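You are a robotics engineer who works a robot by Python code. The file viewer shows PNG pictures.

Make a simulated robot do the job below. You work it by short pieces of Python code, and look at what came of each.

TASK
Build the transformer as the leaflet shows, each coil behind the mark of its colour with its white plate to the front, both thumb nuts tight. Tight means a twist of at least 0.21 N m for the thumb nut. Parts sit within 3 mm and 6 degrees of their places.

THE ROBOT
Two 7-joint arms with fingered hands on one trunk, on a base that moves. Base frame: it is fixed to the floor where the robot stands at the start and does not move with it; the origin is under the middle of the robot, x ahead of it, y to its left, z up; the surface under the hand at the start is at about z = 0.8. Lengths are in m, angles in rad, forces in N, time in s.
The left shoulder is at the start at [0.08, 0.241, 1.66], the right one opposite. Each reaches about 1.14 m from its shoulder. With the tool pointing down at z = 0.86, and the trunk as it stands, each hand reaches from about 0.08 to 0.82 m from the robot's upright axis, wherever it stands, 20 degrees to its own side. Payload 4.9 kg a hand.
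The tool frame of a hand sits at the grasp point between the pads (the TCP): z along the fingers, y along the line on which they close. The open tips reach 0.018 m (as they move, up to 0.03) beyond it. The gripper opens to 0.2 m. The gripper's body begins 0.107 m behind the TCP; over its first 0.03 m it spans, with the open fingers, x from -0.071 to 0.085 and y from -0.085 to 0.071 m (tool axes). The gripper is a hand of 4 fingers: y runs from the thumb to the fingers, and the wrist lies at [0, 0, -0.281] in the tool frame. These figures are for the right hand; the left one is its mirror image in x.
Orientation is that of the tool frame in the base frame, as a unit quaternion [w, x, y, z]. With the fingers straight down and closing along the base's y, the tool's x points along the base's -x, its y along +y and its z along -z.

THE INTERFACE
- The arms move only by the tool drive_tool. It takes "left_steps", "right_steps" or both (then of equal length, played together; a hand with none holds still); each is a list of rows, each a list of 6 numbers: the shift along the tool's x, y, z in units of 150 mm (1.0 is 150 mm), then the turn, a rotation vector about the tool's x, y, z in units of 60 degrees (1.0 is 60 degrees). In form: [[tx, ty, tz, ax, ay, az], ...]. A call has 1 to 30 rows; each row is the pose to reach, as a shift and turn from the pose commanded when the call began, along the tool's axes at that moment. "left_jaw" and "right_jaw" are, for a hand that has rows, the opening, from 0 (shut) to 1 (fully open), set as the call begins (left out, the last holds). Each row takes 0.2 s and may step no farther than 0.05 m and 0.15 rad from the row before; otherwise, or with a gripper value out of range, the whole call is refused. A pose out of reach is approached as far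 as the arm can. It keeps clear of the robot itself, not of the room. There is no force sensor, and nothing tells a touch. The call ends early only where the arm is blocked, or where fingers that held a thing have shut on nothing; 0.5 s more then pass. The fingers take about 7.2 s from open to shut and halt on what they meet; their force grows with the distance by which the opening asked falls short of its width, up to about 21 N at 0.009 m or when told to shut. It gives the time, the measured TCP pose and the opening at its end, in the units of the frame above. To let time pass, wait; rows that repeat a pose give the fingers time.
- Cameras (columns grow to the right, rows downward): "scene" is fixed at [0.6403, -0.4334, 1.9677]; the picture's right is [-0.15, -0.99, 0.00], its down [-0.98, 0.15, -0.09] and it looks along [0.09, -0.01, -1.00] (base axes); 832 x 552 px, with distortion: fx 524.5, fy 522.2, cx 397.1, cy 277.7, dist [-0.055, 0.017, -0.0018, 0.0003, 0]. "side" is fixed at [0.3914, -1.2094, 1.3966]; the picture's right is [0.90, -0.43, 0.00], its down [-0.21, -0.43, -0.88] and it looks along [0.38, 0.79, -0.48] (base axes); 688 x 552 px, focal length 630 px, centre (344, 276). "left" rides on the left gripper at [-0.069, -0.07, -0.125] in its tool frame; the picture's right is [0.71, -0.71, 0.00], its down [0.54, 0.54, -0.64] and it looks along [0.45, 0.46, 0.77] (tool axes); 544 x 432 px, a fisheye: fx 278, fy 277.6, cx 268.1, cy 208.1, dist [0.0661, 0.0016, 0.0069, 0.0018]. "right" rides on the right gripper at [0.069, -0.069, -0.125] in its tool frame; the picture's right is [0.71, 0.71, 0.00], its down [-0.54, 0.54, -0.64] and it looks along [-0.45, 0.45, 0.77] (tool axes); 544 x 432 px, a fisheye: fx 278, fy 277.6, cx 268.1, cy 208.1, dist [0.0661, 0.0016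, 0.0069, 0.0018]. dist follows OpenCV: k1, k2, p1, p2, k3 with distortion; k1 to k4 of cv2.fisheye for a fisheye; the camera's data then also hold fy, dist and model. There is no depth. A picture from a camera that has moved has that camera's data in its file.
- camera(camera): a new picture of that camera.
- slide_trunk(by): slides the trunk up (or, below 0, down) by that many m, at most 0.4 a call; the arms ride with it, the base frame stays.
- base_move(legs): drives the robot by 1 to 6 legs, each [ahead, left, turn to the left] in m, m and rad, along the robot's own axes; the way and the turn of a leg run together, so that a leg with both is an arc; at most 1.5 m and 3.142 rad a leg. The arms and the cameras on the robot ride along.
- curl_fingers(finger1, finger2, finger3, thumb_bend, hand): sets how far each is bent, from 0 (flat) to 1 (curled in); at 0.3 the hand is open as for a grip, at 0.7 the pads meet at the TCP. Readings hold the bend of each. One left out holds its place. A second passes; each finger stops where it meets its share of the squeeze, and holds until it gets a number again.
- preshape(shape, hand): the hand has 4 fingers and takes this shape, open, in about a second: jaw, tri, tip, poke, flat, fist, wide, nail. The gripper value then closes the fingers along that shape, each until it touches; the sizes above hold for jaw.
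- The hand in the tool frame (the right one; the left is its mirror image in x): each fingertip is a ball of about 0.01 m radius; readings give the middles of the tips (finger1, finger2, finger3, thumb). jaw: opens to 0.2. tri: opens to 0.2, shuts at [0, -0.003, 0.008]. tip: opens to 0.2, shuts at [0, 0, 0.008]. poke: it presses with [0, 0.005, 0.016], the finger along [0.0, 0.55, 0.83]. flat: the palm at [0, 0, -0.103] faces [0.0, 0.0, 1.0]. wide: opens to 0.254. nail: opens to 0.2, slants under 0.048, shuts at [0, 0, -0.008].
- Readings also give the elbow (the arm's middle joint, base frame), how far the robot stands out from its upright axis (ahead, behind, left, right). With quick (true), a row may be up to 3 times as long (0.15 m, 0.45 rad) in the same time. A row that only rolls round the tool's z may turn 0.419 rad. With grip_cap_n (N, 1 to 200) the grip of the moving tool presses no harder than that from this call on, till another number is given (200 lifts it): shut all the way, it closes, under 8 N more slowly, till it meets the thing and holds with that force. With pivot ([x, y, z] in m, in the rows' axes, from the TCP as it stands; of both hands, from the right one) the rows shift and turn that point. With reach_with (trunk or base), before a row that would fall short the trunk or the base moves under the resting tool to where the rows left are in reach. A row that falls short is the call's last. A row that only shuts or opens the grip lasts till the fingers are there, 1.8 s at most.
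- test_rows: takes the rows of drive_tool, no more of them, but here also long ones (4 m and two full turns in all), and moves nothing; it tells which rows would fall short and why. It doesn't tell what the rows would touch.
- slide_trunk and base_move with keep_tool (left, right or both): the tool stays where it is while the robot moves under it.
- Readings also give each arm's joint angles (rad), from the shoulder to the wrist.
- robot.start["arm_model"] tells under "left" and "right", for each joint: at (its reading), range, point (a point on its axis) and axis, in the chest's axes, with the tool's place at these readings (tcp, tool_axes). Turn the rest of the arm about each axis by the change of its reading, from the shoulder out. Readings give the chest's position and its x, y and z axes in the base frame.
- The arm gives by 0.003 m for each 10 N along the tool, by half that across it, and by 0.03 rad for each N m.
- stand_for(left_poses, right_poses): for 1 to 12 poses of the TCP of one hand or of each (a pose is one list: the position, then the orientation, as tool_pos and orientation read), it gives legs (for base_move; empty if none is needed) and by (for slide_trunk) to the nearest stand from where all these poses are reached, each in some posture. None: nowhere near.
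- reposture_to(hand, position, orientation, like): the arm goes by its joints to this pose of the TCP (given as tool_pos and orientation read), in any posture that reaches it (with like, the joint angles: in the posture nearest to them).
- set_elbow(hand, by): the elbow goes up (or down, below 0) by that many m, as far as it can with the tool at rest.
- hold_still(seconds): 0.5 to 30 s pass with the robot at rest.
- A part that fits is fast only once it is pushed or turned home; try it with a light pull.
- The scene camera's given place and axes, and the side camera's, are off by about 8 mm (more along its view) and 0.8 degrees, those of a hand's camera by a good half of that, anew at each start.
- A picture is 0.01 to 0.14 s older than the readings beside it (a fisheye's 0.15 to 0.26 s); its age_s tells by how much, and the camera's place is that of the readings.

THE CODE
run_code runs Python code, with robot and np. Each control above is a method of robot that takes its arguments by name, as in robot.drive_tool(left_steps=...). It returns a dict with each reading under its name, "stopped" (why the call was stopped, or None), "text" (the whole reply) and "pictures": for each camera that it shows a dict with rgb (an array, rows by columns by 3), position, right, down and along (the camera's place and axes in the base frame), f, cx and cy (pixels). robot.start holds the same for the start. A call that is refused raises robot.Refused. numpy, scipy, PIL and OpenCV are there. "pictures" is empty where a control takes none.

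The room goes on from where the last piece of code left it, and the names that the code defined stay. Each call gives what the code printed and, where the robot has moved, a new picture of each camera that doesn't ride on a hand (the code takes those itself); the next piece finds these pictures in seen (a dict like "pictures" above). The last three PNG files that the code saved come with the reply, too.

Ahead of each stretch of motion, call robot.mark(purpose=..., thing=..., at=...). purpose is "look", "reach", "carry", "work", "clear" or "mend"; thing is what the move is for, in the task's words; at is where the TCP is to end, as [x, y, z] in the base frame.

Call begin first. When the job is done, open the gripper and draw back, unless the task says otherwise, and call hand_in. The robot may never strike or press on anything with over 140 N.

Request:
begin()

```text
The code runs in /workdir/runs/start0.
clock: 0.0
left_tool_pos: [0.6758, 0.0984, 1.1223]
left_orientation: [-0.001, 0.0, 1.0, 0.0]
left_width: 0.1998
left_shape: jaw
left_bend: [0.3, 0.3, 0.3, 0.3]
left_fingertips: [[-0.1098, -0.0002, 0.0082], [0.0003, 0.1104, 0.0078], [0.1099, -0.0002, 0.0082], [0.0007, -0.1104, 0.0077]]
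left_joint angles: [-0.253, 0.415, 0.026, 1.597, -0.012, -2.009, 1.796]
left_elbow: [0.2893, 0.1874, 1.2682]
right_tool_pos: [0.6546, -0.4822, 1.063]
right_orientation: [-0.001, 0.0, 1.0, 0.001]
right_width: 0.2001
right_shape: jaw
right_bend: [0.3, 0.3, 0.3, 0.3]
right_fingertips: [[0.1085, 0.0005, 0.0081], [-0.0001, 0.1097, 0.0084], [-0.1092, -0.0002, 0.0081], [-0.0001, -0.1103, 0.0082]]
right_joint angles: [0.377, 0.398, 0.033, 1.477, -0.012, -1.871, -1.983]
right_elbow: [0.2767, -0.3196, 1.2602]
trunk travel left (down, up): [-0.678, 0.162]
robot x, y, heading: [-0.0017, -0.0041, -0.001]
stands out: [0.799, 0.3, 0.334, 0.605]
chest position: [0.0074, -0.0017, 1.6587]
chest axes: [[1.0, 0.0, -0.0043], [0.0, 1.0, 0.0012], [0.0043, -0.0012, 1.0]]
at 0 s; pictures: scene, side
```

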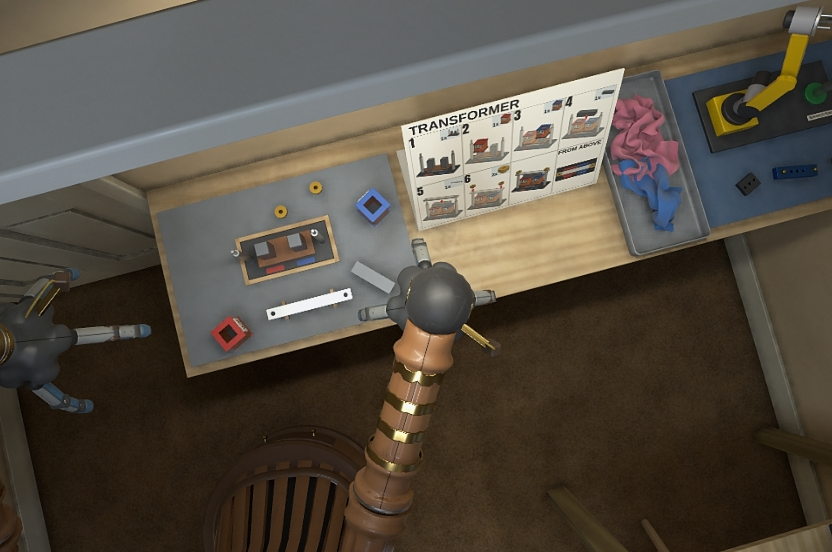

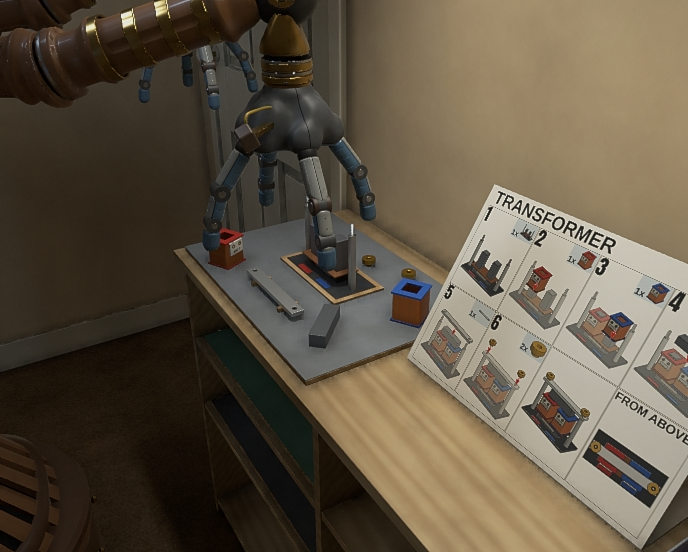

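```python
from PIL import Image
import cv2, json
print(robot.start.keys())
P0 = robot.start['pictures']
for k,v in P0.items():
    print(k, {a:b for a,b in v.items() if a!='rgb'})
def crop(img, box, s, name):
    im = Image.fromarray(img).crop(box)
    im = im.resize((int(im.width*s), int(im.height*s)), Image.LANCZOS)
    im.save(name)
crop(P0['scene']['rgb'], (395,60,635,240), 5, 'a.png')
crop(P0['side']['rgb'], (400,180,688,552), 3.5, 'b.png')
crop(P0['scene']['rgb'], (150,140,430,380), 4.5, 'c.png')
print(robot.start['arm_model'])
```

```text
dict_keys(['stopped', 'text', 'clock', 'left_tool_pos', 'left_orientation', 'left_width', 'left_shape', 'left_bend', 'left_fingertips', 'left_joint angles', 'left_elbow', 'right_tool_pos', 'right_orientation', 'right_width', 'right_shape', 'right_bend', 'right_fingertips', 'right_joint angles', 'right_elbow', 'trunk travel left (down, up)', 'robot x, y, heading', 'stands out', 'chest position', 'chest axes', 'pictures', 'arm_model'])
scene {'position': array([ 0.6403, -0.4334,  1.9677]), 'right': array([-0.1498, -0.9887,  0.    ]), 'down': array([-0.9846,  0.1492, -0.0906]), 'along': array([ 0.0896, -0.0136, -0.9959]), 'f': 524.5, 'cx': 397.1, 'cy': 277.7, 'fy': 522.2, 'dist': array([-0.055 ,  0.017 , -0.0018,  0.0003,  0.    ]), 'model': 'radial', 'age_s': 0.05}
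right {'position': array([ 0.5847, -0.5529,  1.188 ]), 'right': array([-7.067e-01,  7.076e-01,  1.000e-04]), 'down': array([0.541 , 0.5401, 0.6447]), 'along': array([ 0.456 ,  0.4556, -0.7644]), 'f': 278.0, 'cx': 268.1, 'cy': 208.1, 'fy': 277.6, 'dist': array([0.0661, 0.0016, 0.0069, 0.0018]), 'model': 'fisheye', 'age_s': 0.171}
left {'position': array([0.7475, 0.0283, 1.2467]), 'right': array([-7.077e-01, -7.065e-01,  1.000e-04]), 'down': array([-0.5398,  0.5409,  0.6451]), 'along': array([-0.4557,  0.4564, -0.7642]), 'f': 278.0, 'cx': 268.1, 'cy': 208.1, 'fy': 277.6, 'dist': array([0.0661, 0.0016, 0.0069, 0.0018]), 'model': 'fisheye', 'age_s': 0.193}
side {'position': array([ 0.3914, -1.2094,  1.3966]), 'right': array([ 0.903 , -0.4296,  0.    ]), 'down': array([-0.2065, -0.4342, -0.8768]), 'along': array([ 0.3767,  0.7918, -0.4808]), 'f': 630.4, 'cx': 344.0, 'cy': 276.0, 'age_s': 0.029}
{'left': {'at': [-0.25377, 0.41486, 0.02583, 1.5961, -0.01169, -2.00818, 1.79525], 'range': [[-1.8675, 1.8675], [-1.15192, 2.16421], [-2.56563, 2.56563], [0.03491, 2.56563], [-2.86234, 2.86234], [-2.00713, 2.00713], [-3.00197, 3.00197]], 'point': [[0.0724, 0.2431, 0.1105], [0.0729, 0.243, 0.0002], [0.1257, 0.2293, -0.1224], [0.286, 0.1888, -0.3914], [0.4195, 0.1577, -0.372], [0.6665, 0.1012, -0.2512], [0.667, 0.1011, -0.3212]], 'axis': [[-0.0043, 0.0012, 1.0], [-0.251, -0.968, 0.0001], [-0.3942, 0.1023, 0.9133], [-0.2281, -0.9736, 0.0106], [-0.88, 0.2014, -0.4301], [-0.2232, -0.9748, 0.0], [-0.007, 0.0016, 1.0]], 'slides': [False, False, False, False, False, False, False], 'tcp': [0.6685, 0.1007, -0.5319], 'tool_axes': [[-1.0, 0.0007, -0.007], [0.0007, 1.0, -0.0016], [0.007, -0.0016, -1.0]]}, 'right': {'at': [0.37717, 0.39724, 0.03351, 1.47637, -0.01239, -1.87029, -1.98304], 'range': [[-1.8675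, 1.8675], [-1.15192, 2.16421], [-2.56563, 2.56563], [0.03491, 2.56563], [-2.86234, 2.86234], [-2.00713, 2.00713], [-3.00197, 3.00197]], 'point': [[0.0724, -0.2388, 0.1111], [0.0729, -0.2389, 0.0008], [0.1216, -0.2582, -0.1227], [0.2704, -0.3184, -0.3947], [0.3974, -0.3734, -0.3942], [0.6426, -0.4806, -0.3094], [0.6431, -0.4807, -0.3794]], 'axis': [[0.0043, -0.0012, -1.0], [-0.3683, -0.9297, -0.0004], [0.3636, -0.1436, -0.9204], [-0.3968, -0.9178, -0.0136], [0.8733, -0.382, 0.3022], [-0.4003, -0.9164, -0.0017], [0.0075, -0.0014, -1.0]], 'slides': [False, False, False, False, False, False, False], 'tcp': [0.6447, -0.481, -0.5901], 'tool_axes': [[-1.0, -0.0004, -0.0075], [-0.0003, 1.0, -0.0014], [0.0075, -0.0014, -1.0]]}}
at 0 s; pictures: a.png, b.png, c.png
```

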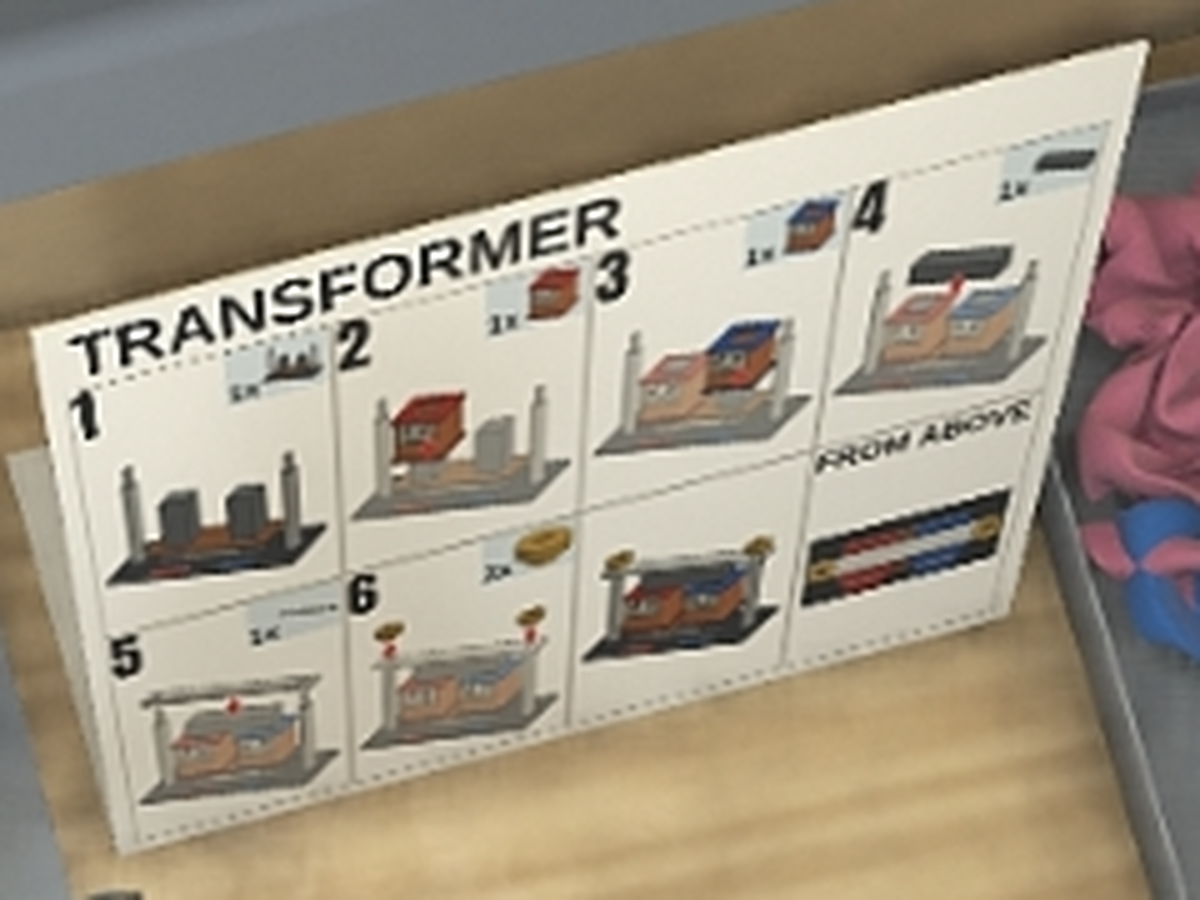

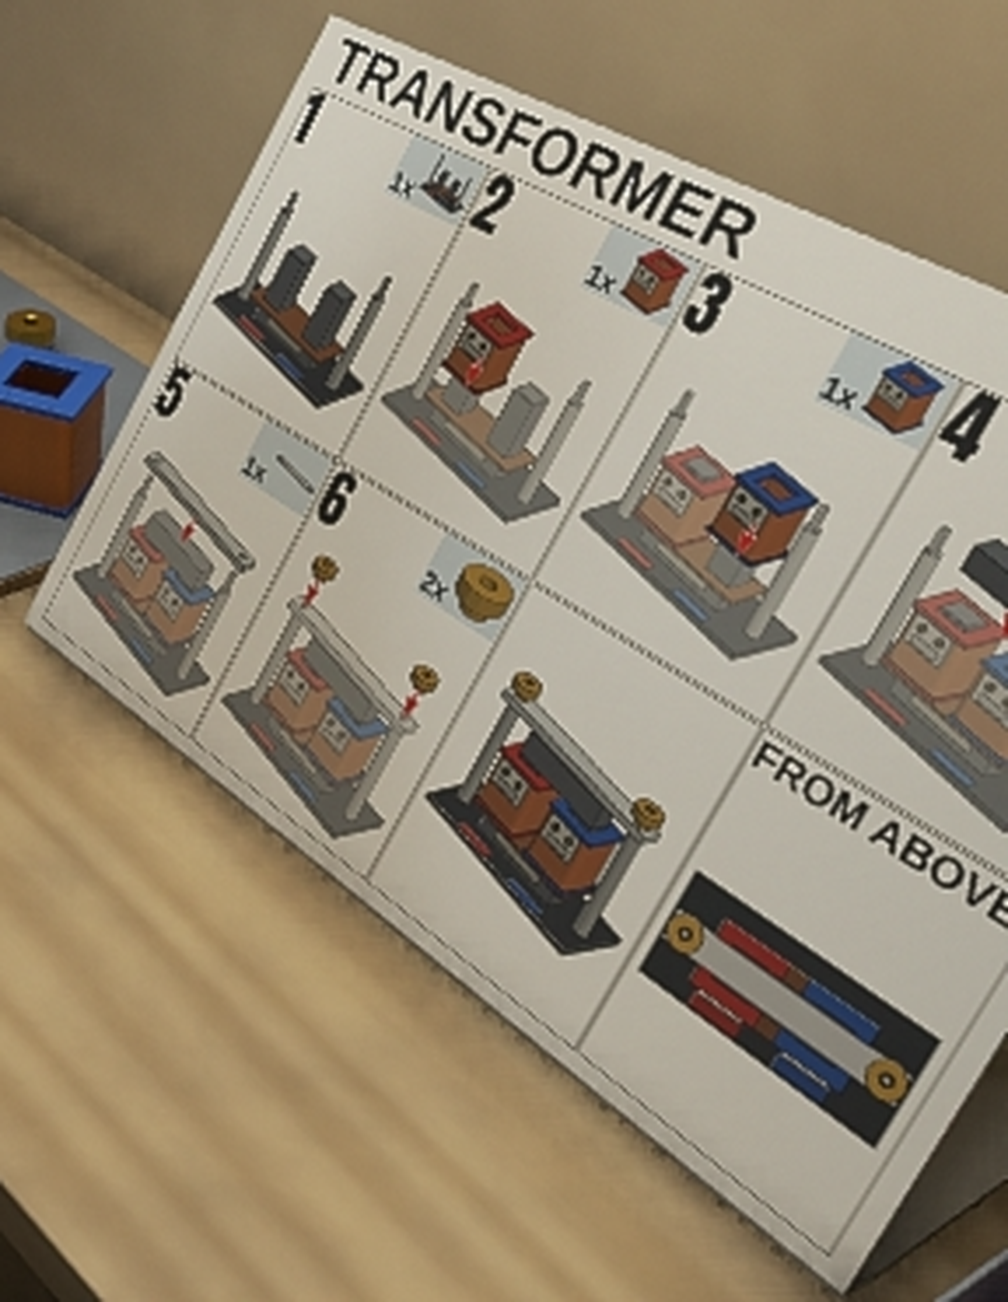

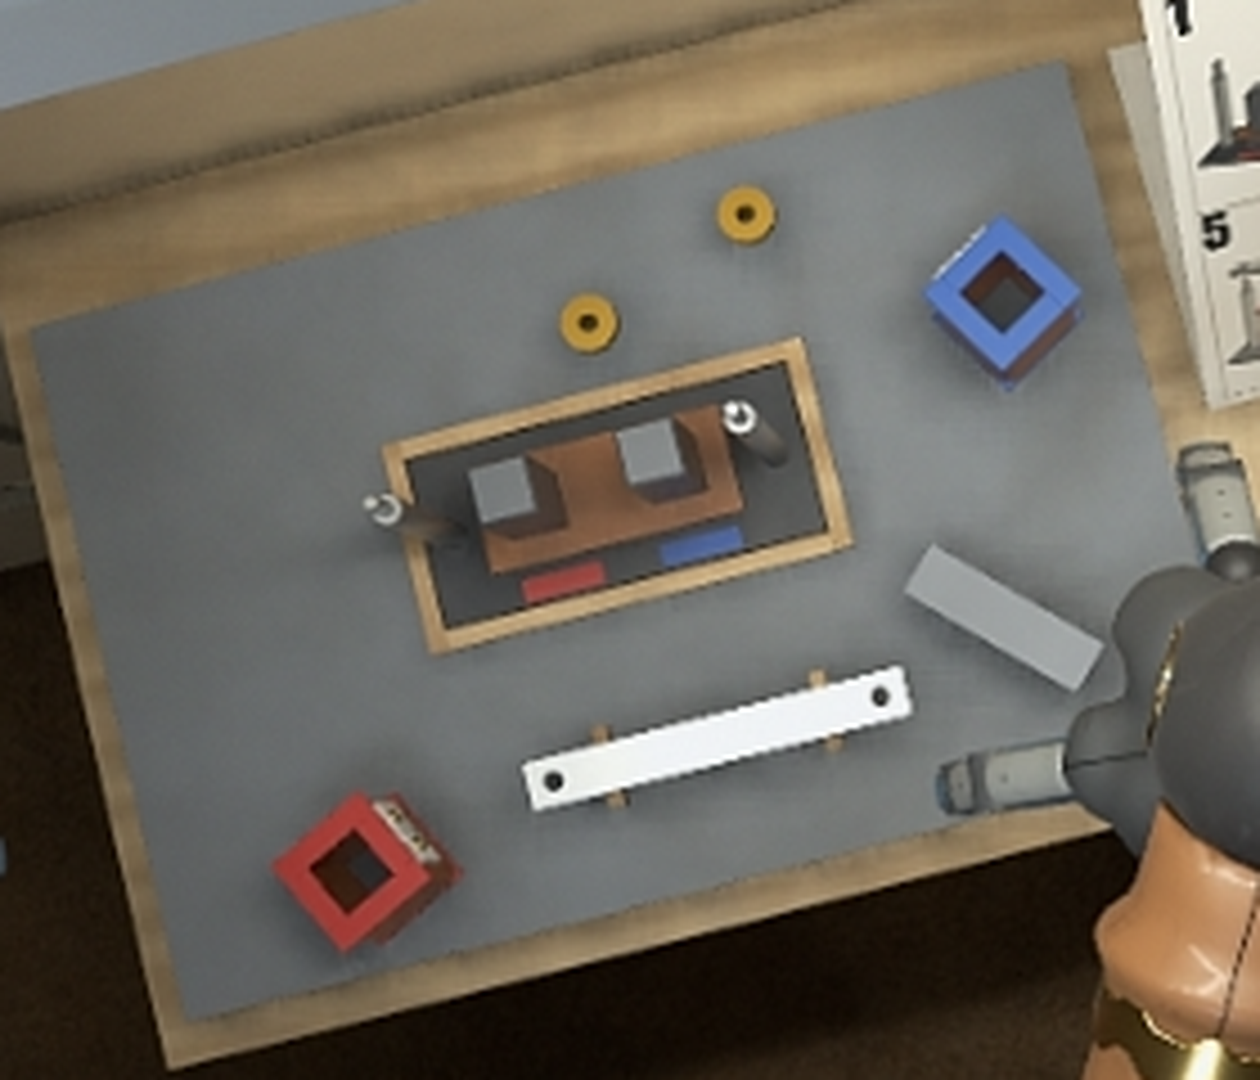

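```python
crop(P0['right']['rgb'], (0,0,544,432), 2.5, 'a.png')
crop(P0['left']['rgb'], (0,0,544,432), 2.5, 'b.png')
crop(P0['side']['rgb'], (170,190,450,390), 5, 'c.png')
```

```text
at 0 s; pictures: a.png, b.png, c.png
```

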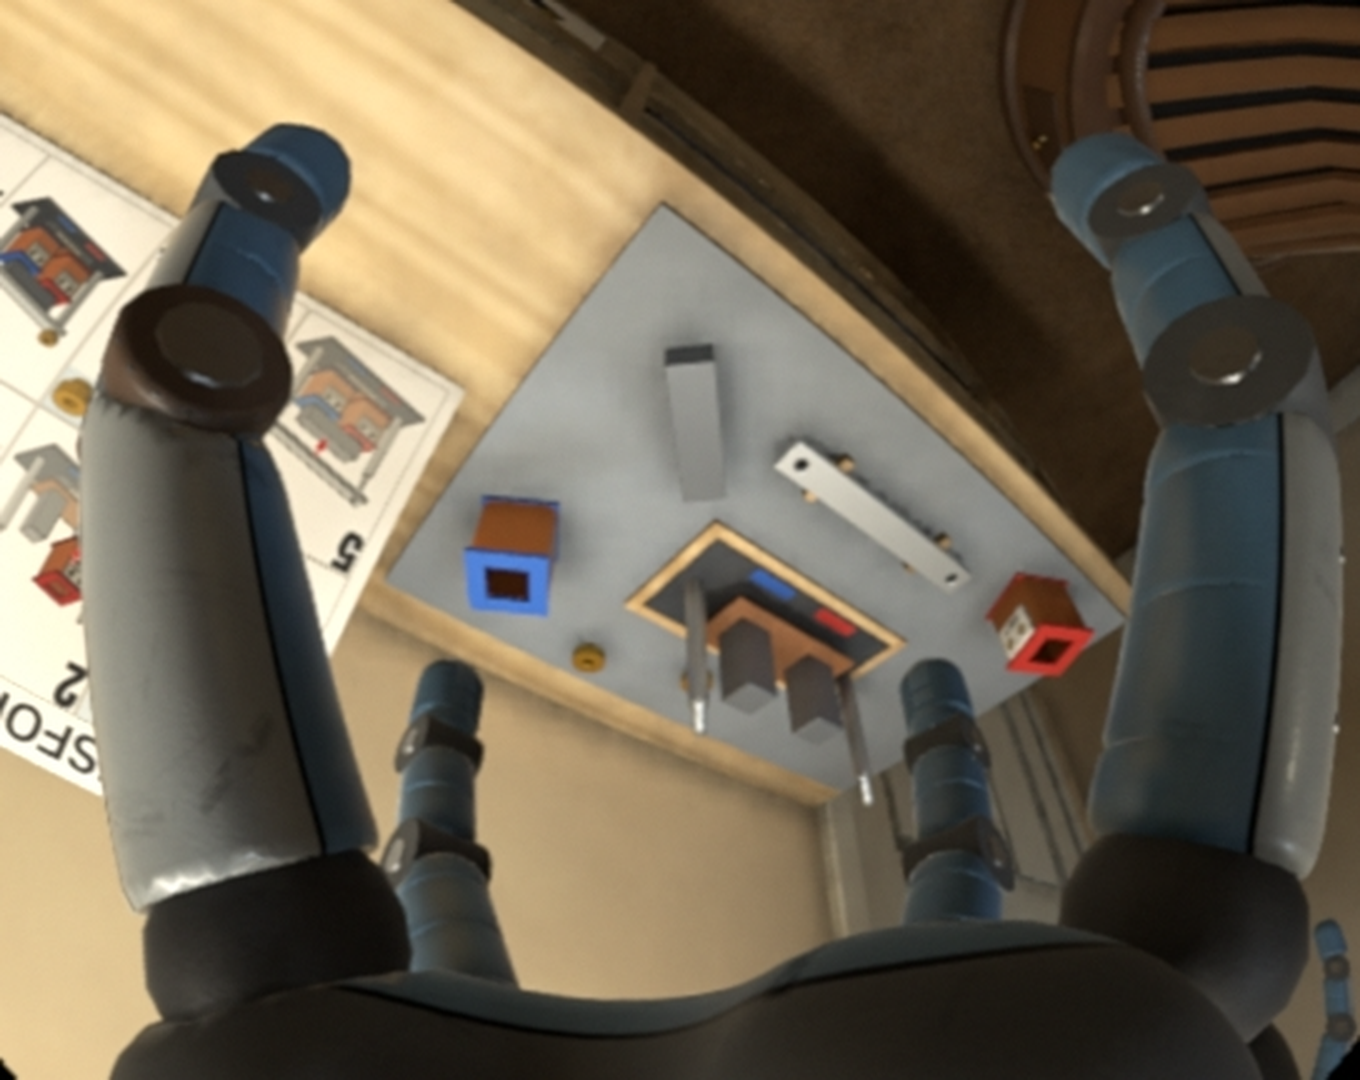

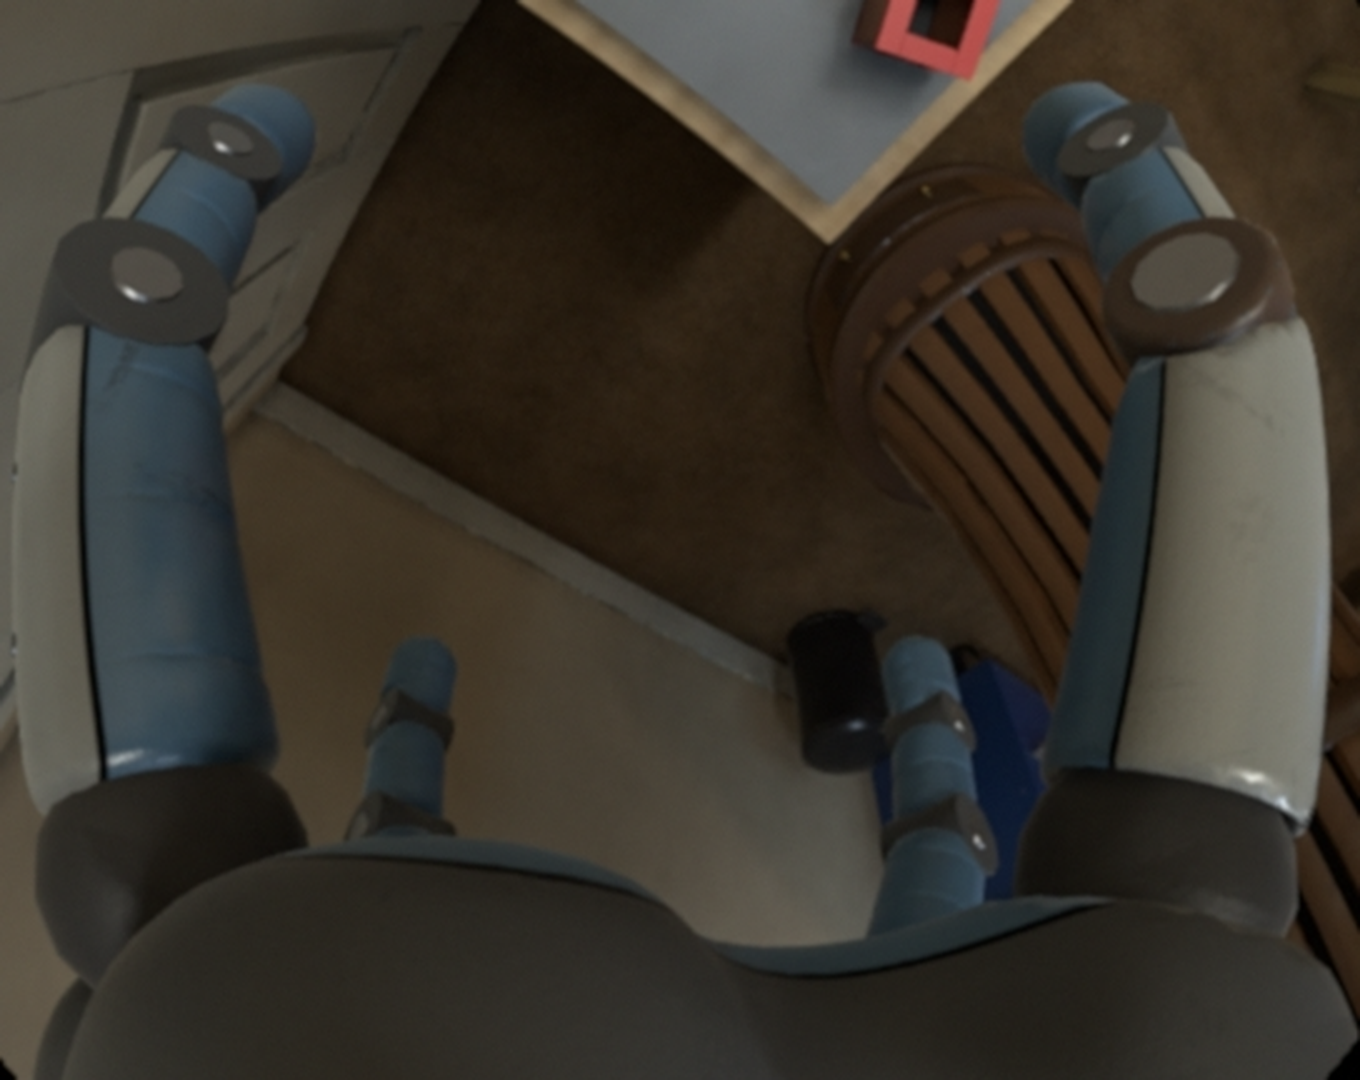

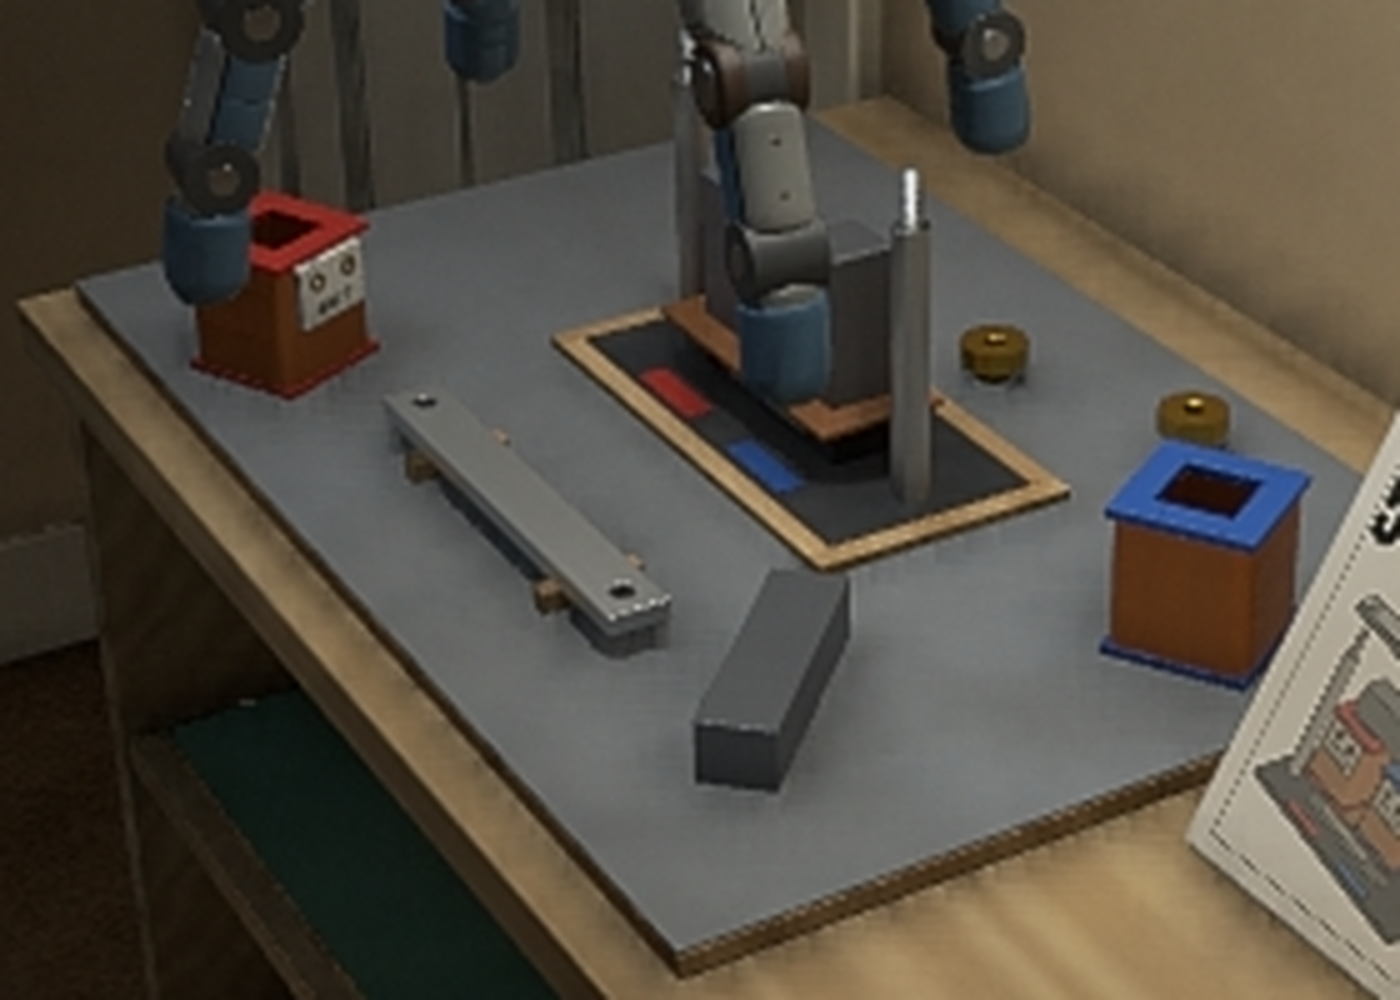

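```python
from scipy.spatial.transform import Rotation as Rot, Slerp
from scipy.optimize import least_squares
from PIL import ImageDraw
import pickle, copy
def camR(c):
    R = np.array([c['right'],c['down'],c['along']],float)
    u,s,vt = np.linalg.svd(R); return u@vt
def proj(c, X):
    X = np.atleast_2d(np.array(X,float))
    Y = (X-np.array(c['position']))@camR(c).T
    fx=c['f']; fy=c.get('fy',fx)
    m=c.get('model')
    if m=='fisheye':
        r=np.hypot(Y[:,0],Y[:,1]); th=np.arctan2(r,Y[:,2]); k=c['dist']
        td=th*(1+k[0]*th**2+k[1]*th**4+k[2]*th**6+k[3]*th**8)
        s=td/np.maximum(r,1e-12); x=Y[:,0]*s; y=Y[:,1]*s
    else:
        x=Y[:,0]/Y[:,2]; y=Y[:,1]/Y[:,2]
        if m=='radial':
            k1,k2,p1,p2,k3=c['dist']; r2=x*x+y*y; g=1+k1*r2+k2*r2**2+k3*r2**3
            x,y = x*g+2*p1*x*y+p2*(r2+2*x*x), y*g+p1*(r2+2*y*y)+2*p2*x*y
    return np.stack([fx*x+c['cx'], fy*y+c['cy']],1)
def ray(c, uv):
    fx=c['f']; fy=c.get('fy',fx)
    x=(uv[0]-c['cx'])/fx; y=(uv[1]-c['cy'])/fy
    m=c.get('model')
    if m=='fisheye':
        td=np.hypot(x,y); th=td; k=c['dist']
        for i in range(30): th=td/(1+k[0]*th**2+k[1]*th**4+k[2]*th**6+k[3]*th**8)
        d=np.array([x/max(td,1e-12)*np.sin(th), y/max(td,1e-12)*np.sin(th), np.cos(th)])
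    else:
        x0,y0=x,y
        if m=='radial':
            k1,k2,p1,p2,k3=c['dist']
            for i in range(30):
                r2=x*x+y*y; g=1+k1*r2+k2*r2**2+k3*r2**3
                x,y=(x0-2*p1*x*y-p2*(r2+2*x*x))/g,(y0-p1*(r2+2*y*y)-2*p2*x*y)/g
        d=np.array([x,y,1.]); d/=np.linalg.norm(d)
    return camR(c).T@d
def onz(c,uv,z):
    d=ray(c,uv); p=np.array(c['position']); return p+d*(z-p[2])/d[2]
def tri(obs):
    A=np.zeros((3,3)); b=np.zeros(3)
    for c,uv in obs:
        d=ray(c,uv); M=np.eye(3)-np.outer(d,d); A+=M; b+=M@np.array(c['position'])
    X=np.linalg.solve(A,b)
    return X,[np.round(proj(c,X)[0]-uv,1) for c,uv in obs]
def zoom(img, box, s, name=None, pts=None, lines=None, step=10, gain=1.0, gamma=1.0):
    x0,y0,x1,y1=box
    a=np.clip(255*(np.asarray(img,float)*gain/255)**gamma,0,255).astype(np.uint8)
    im=Image.fromarray(a).crop(box).resize(((x1-x0)*s,(y1-y0)*s),Image.BICUBIC)
    d=ImageDraw.Draw(im)
    T=lambda u,v:((u-x0+.5)*s,(v-y0+.5)*s)
    for u in range((x0//step+1)*step,x1,step):
        X=T(u,0)[0]; d.line([X,0,X,8],fill=(255,255,0)); d.text((X+2,8),str(u),fill=(255,255,0))
    for v in range((y0//step+1)*step,y1,step):
        Y=T(0,v)[1]; d.line([0,Y,8,Y],fill=(255,255,0)); d.text((10,Y-5),str(v),fill=(255,255,0))
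    if lines is not None:
        for L in lines: d.line([T(*p) for p in L],fill=(0,255,0))
    if pts is not None:
        for p in pts:
            X,Y=T(*p); d.line([X-5,Y,X+5,Y],fill=(255,0,255)); d.line([X,Y-5,X,Y+5],fill=(255,0,255))
    if name: im.save(name)
    return im
def unz(box,s,p): return np.array([p[0]/s+box[0]-.5,p[1]/s+box[1]-.5])
r=robot.camera(camera='scene'); print(r['text'][:300], r.keys())
a=r['pictures']['scene']['rgb'].astype(float); print(np.std(a-P0['scene']['rgb']))
def snap(cam,n=6):
    acc=None
    for i in range(n):
        r=robot.camera(camera=cam); c=r['pictures'][cam]
        acc=c['rgb'].astype(float) if acc is None else acc+c['rgb']
    c=dict(c); c['rgb']=acc/n; c['read']={k:v for k,v in r.items() if k not in('pictures','text')}; c['name']=cam
    return c
S0={k:snap(k) for k in ['scene','side','right','left']}
print(S0['left']['read'])
zoom(S0['scene']['rgb'],(220,170,350,295),10,'a.png')
zoom(S0['right']['rgb'],(240,195,375,330),9,'b.png')
zoom(S0['side']['rgb'],(270,190,440,335),8,'c.png',gain=1.5)
```

```text
taken dict_keys(['stopped', 'text', 'taken', 'pictures'])
1.0827226743440441
{'stopped': None, 'taken': ''}
at 0 s; pictures: a.png, b.png, c.png
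```

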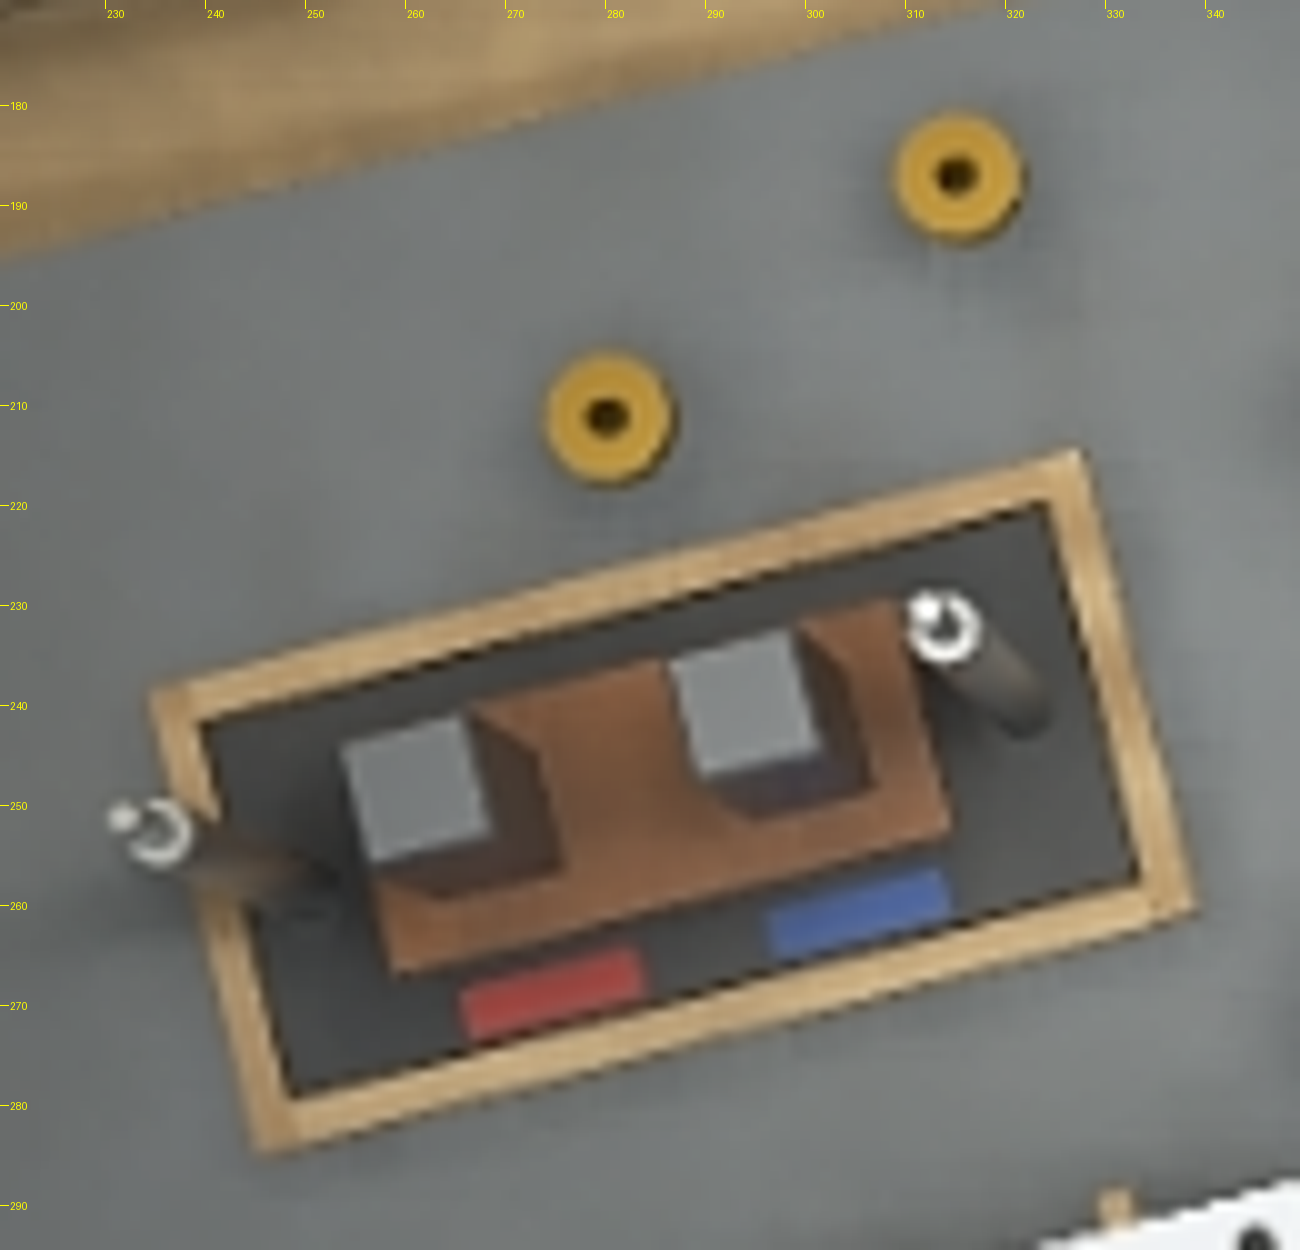

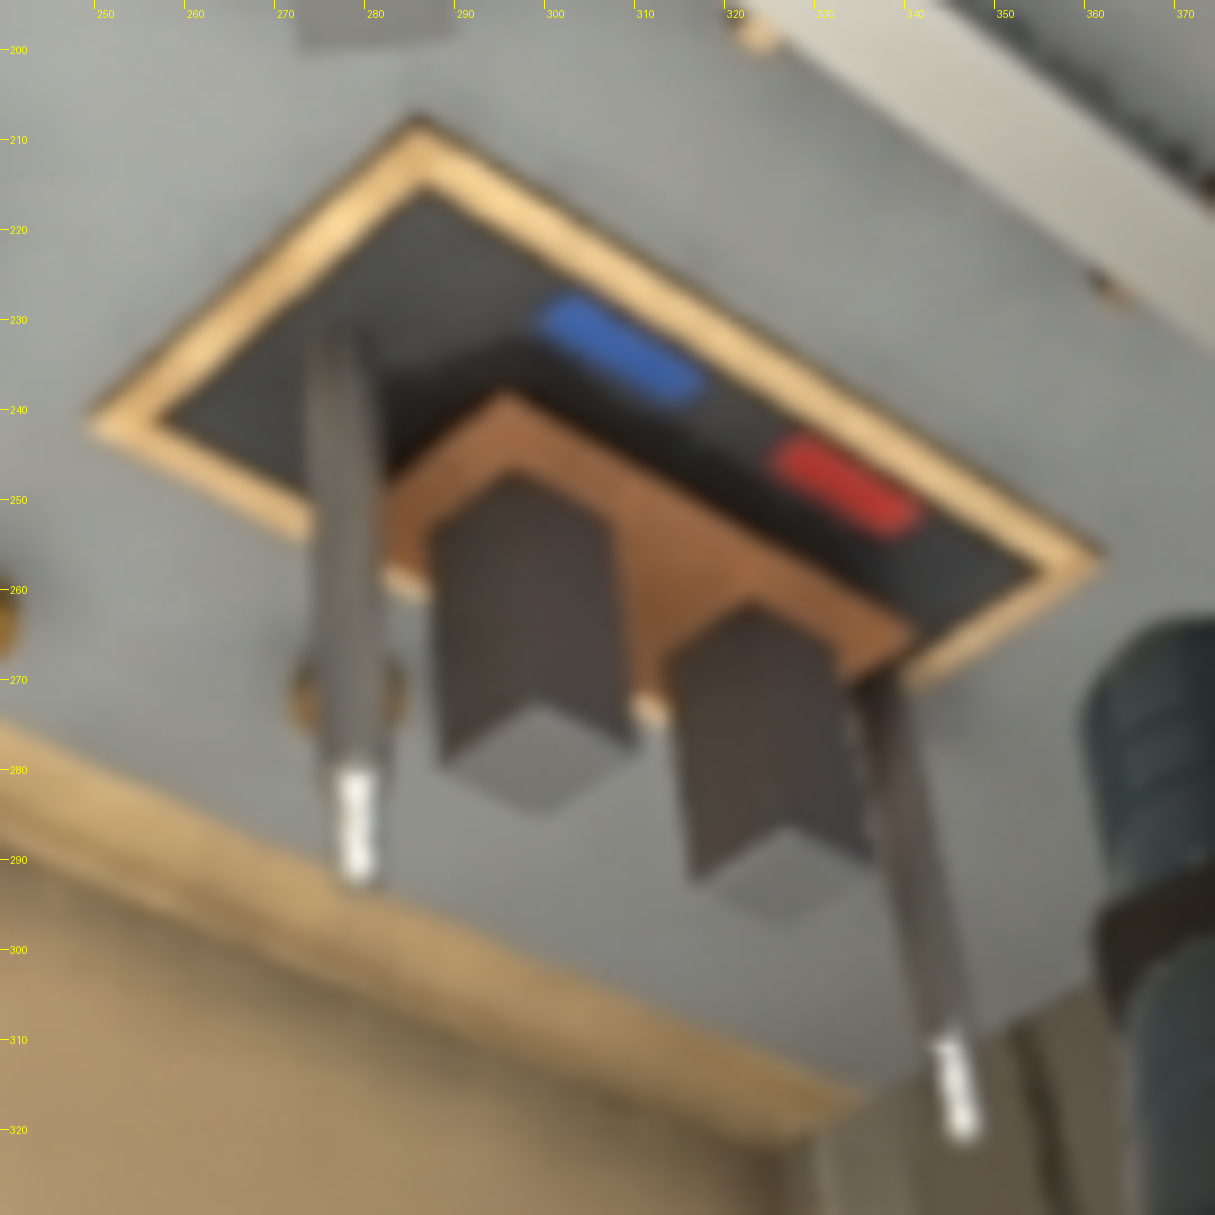

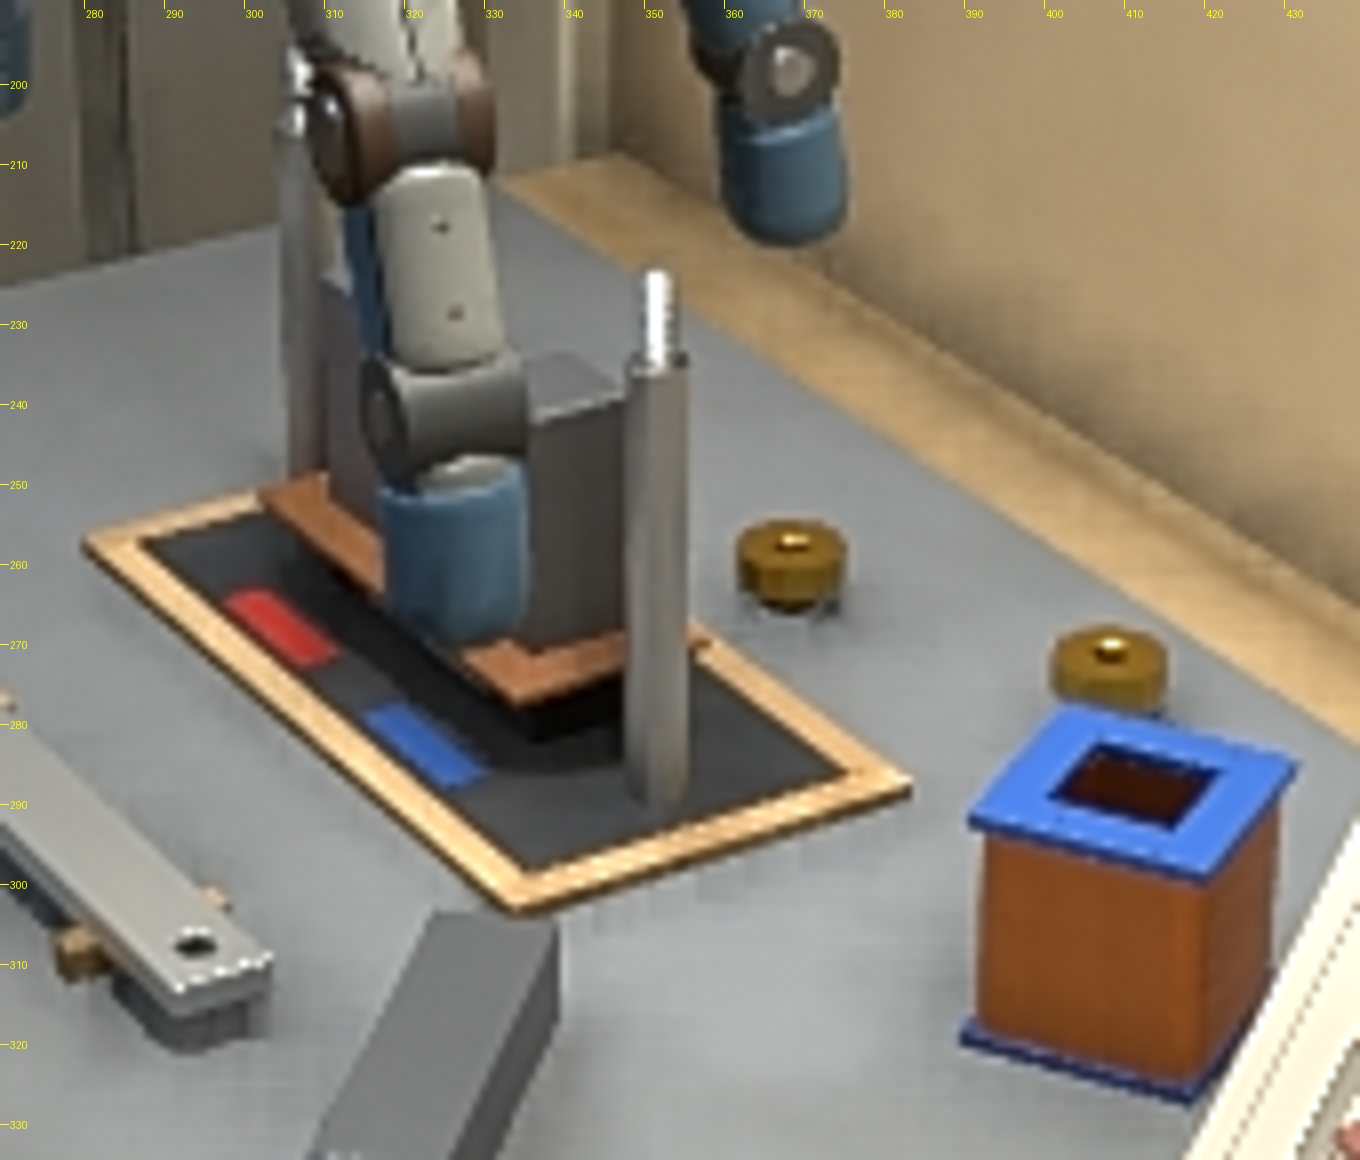

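```python
zoom(S0['scene']['rgb'],(180,270,365,385),8,'a.png')
zoom(S0['scene']['rgb'],(335,145,435,305),8,'b.png')
zoom(S0['side']['rgb'],(170,220,345,390),8,'c.png',gain=1.5)
```

```text
at 0 s; pictures: a.png, b.png, c.png
```

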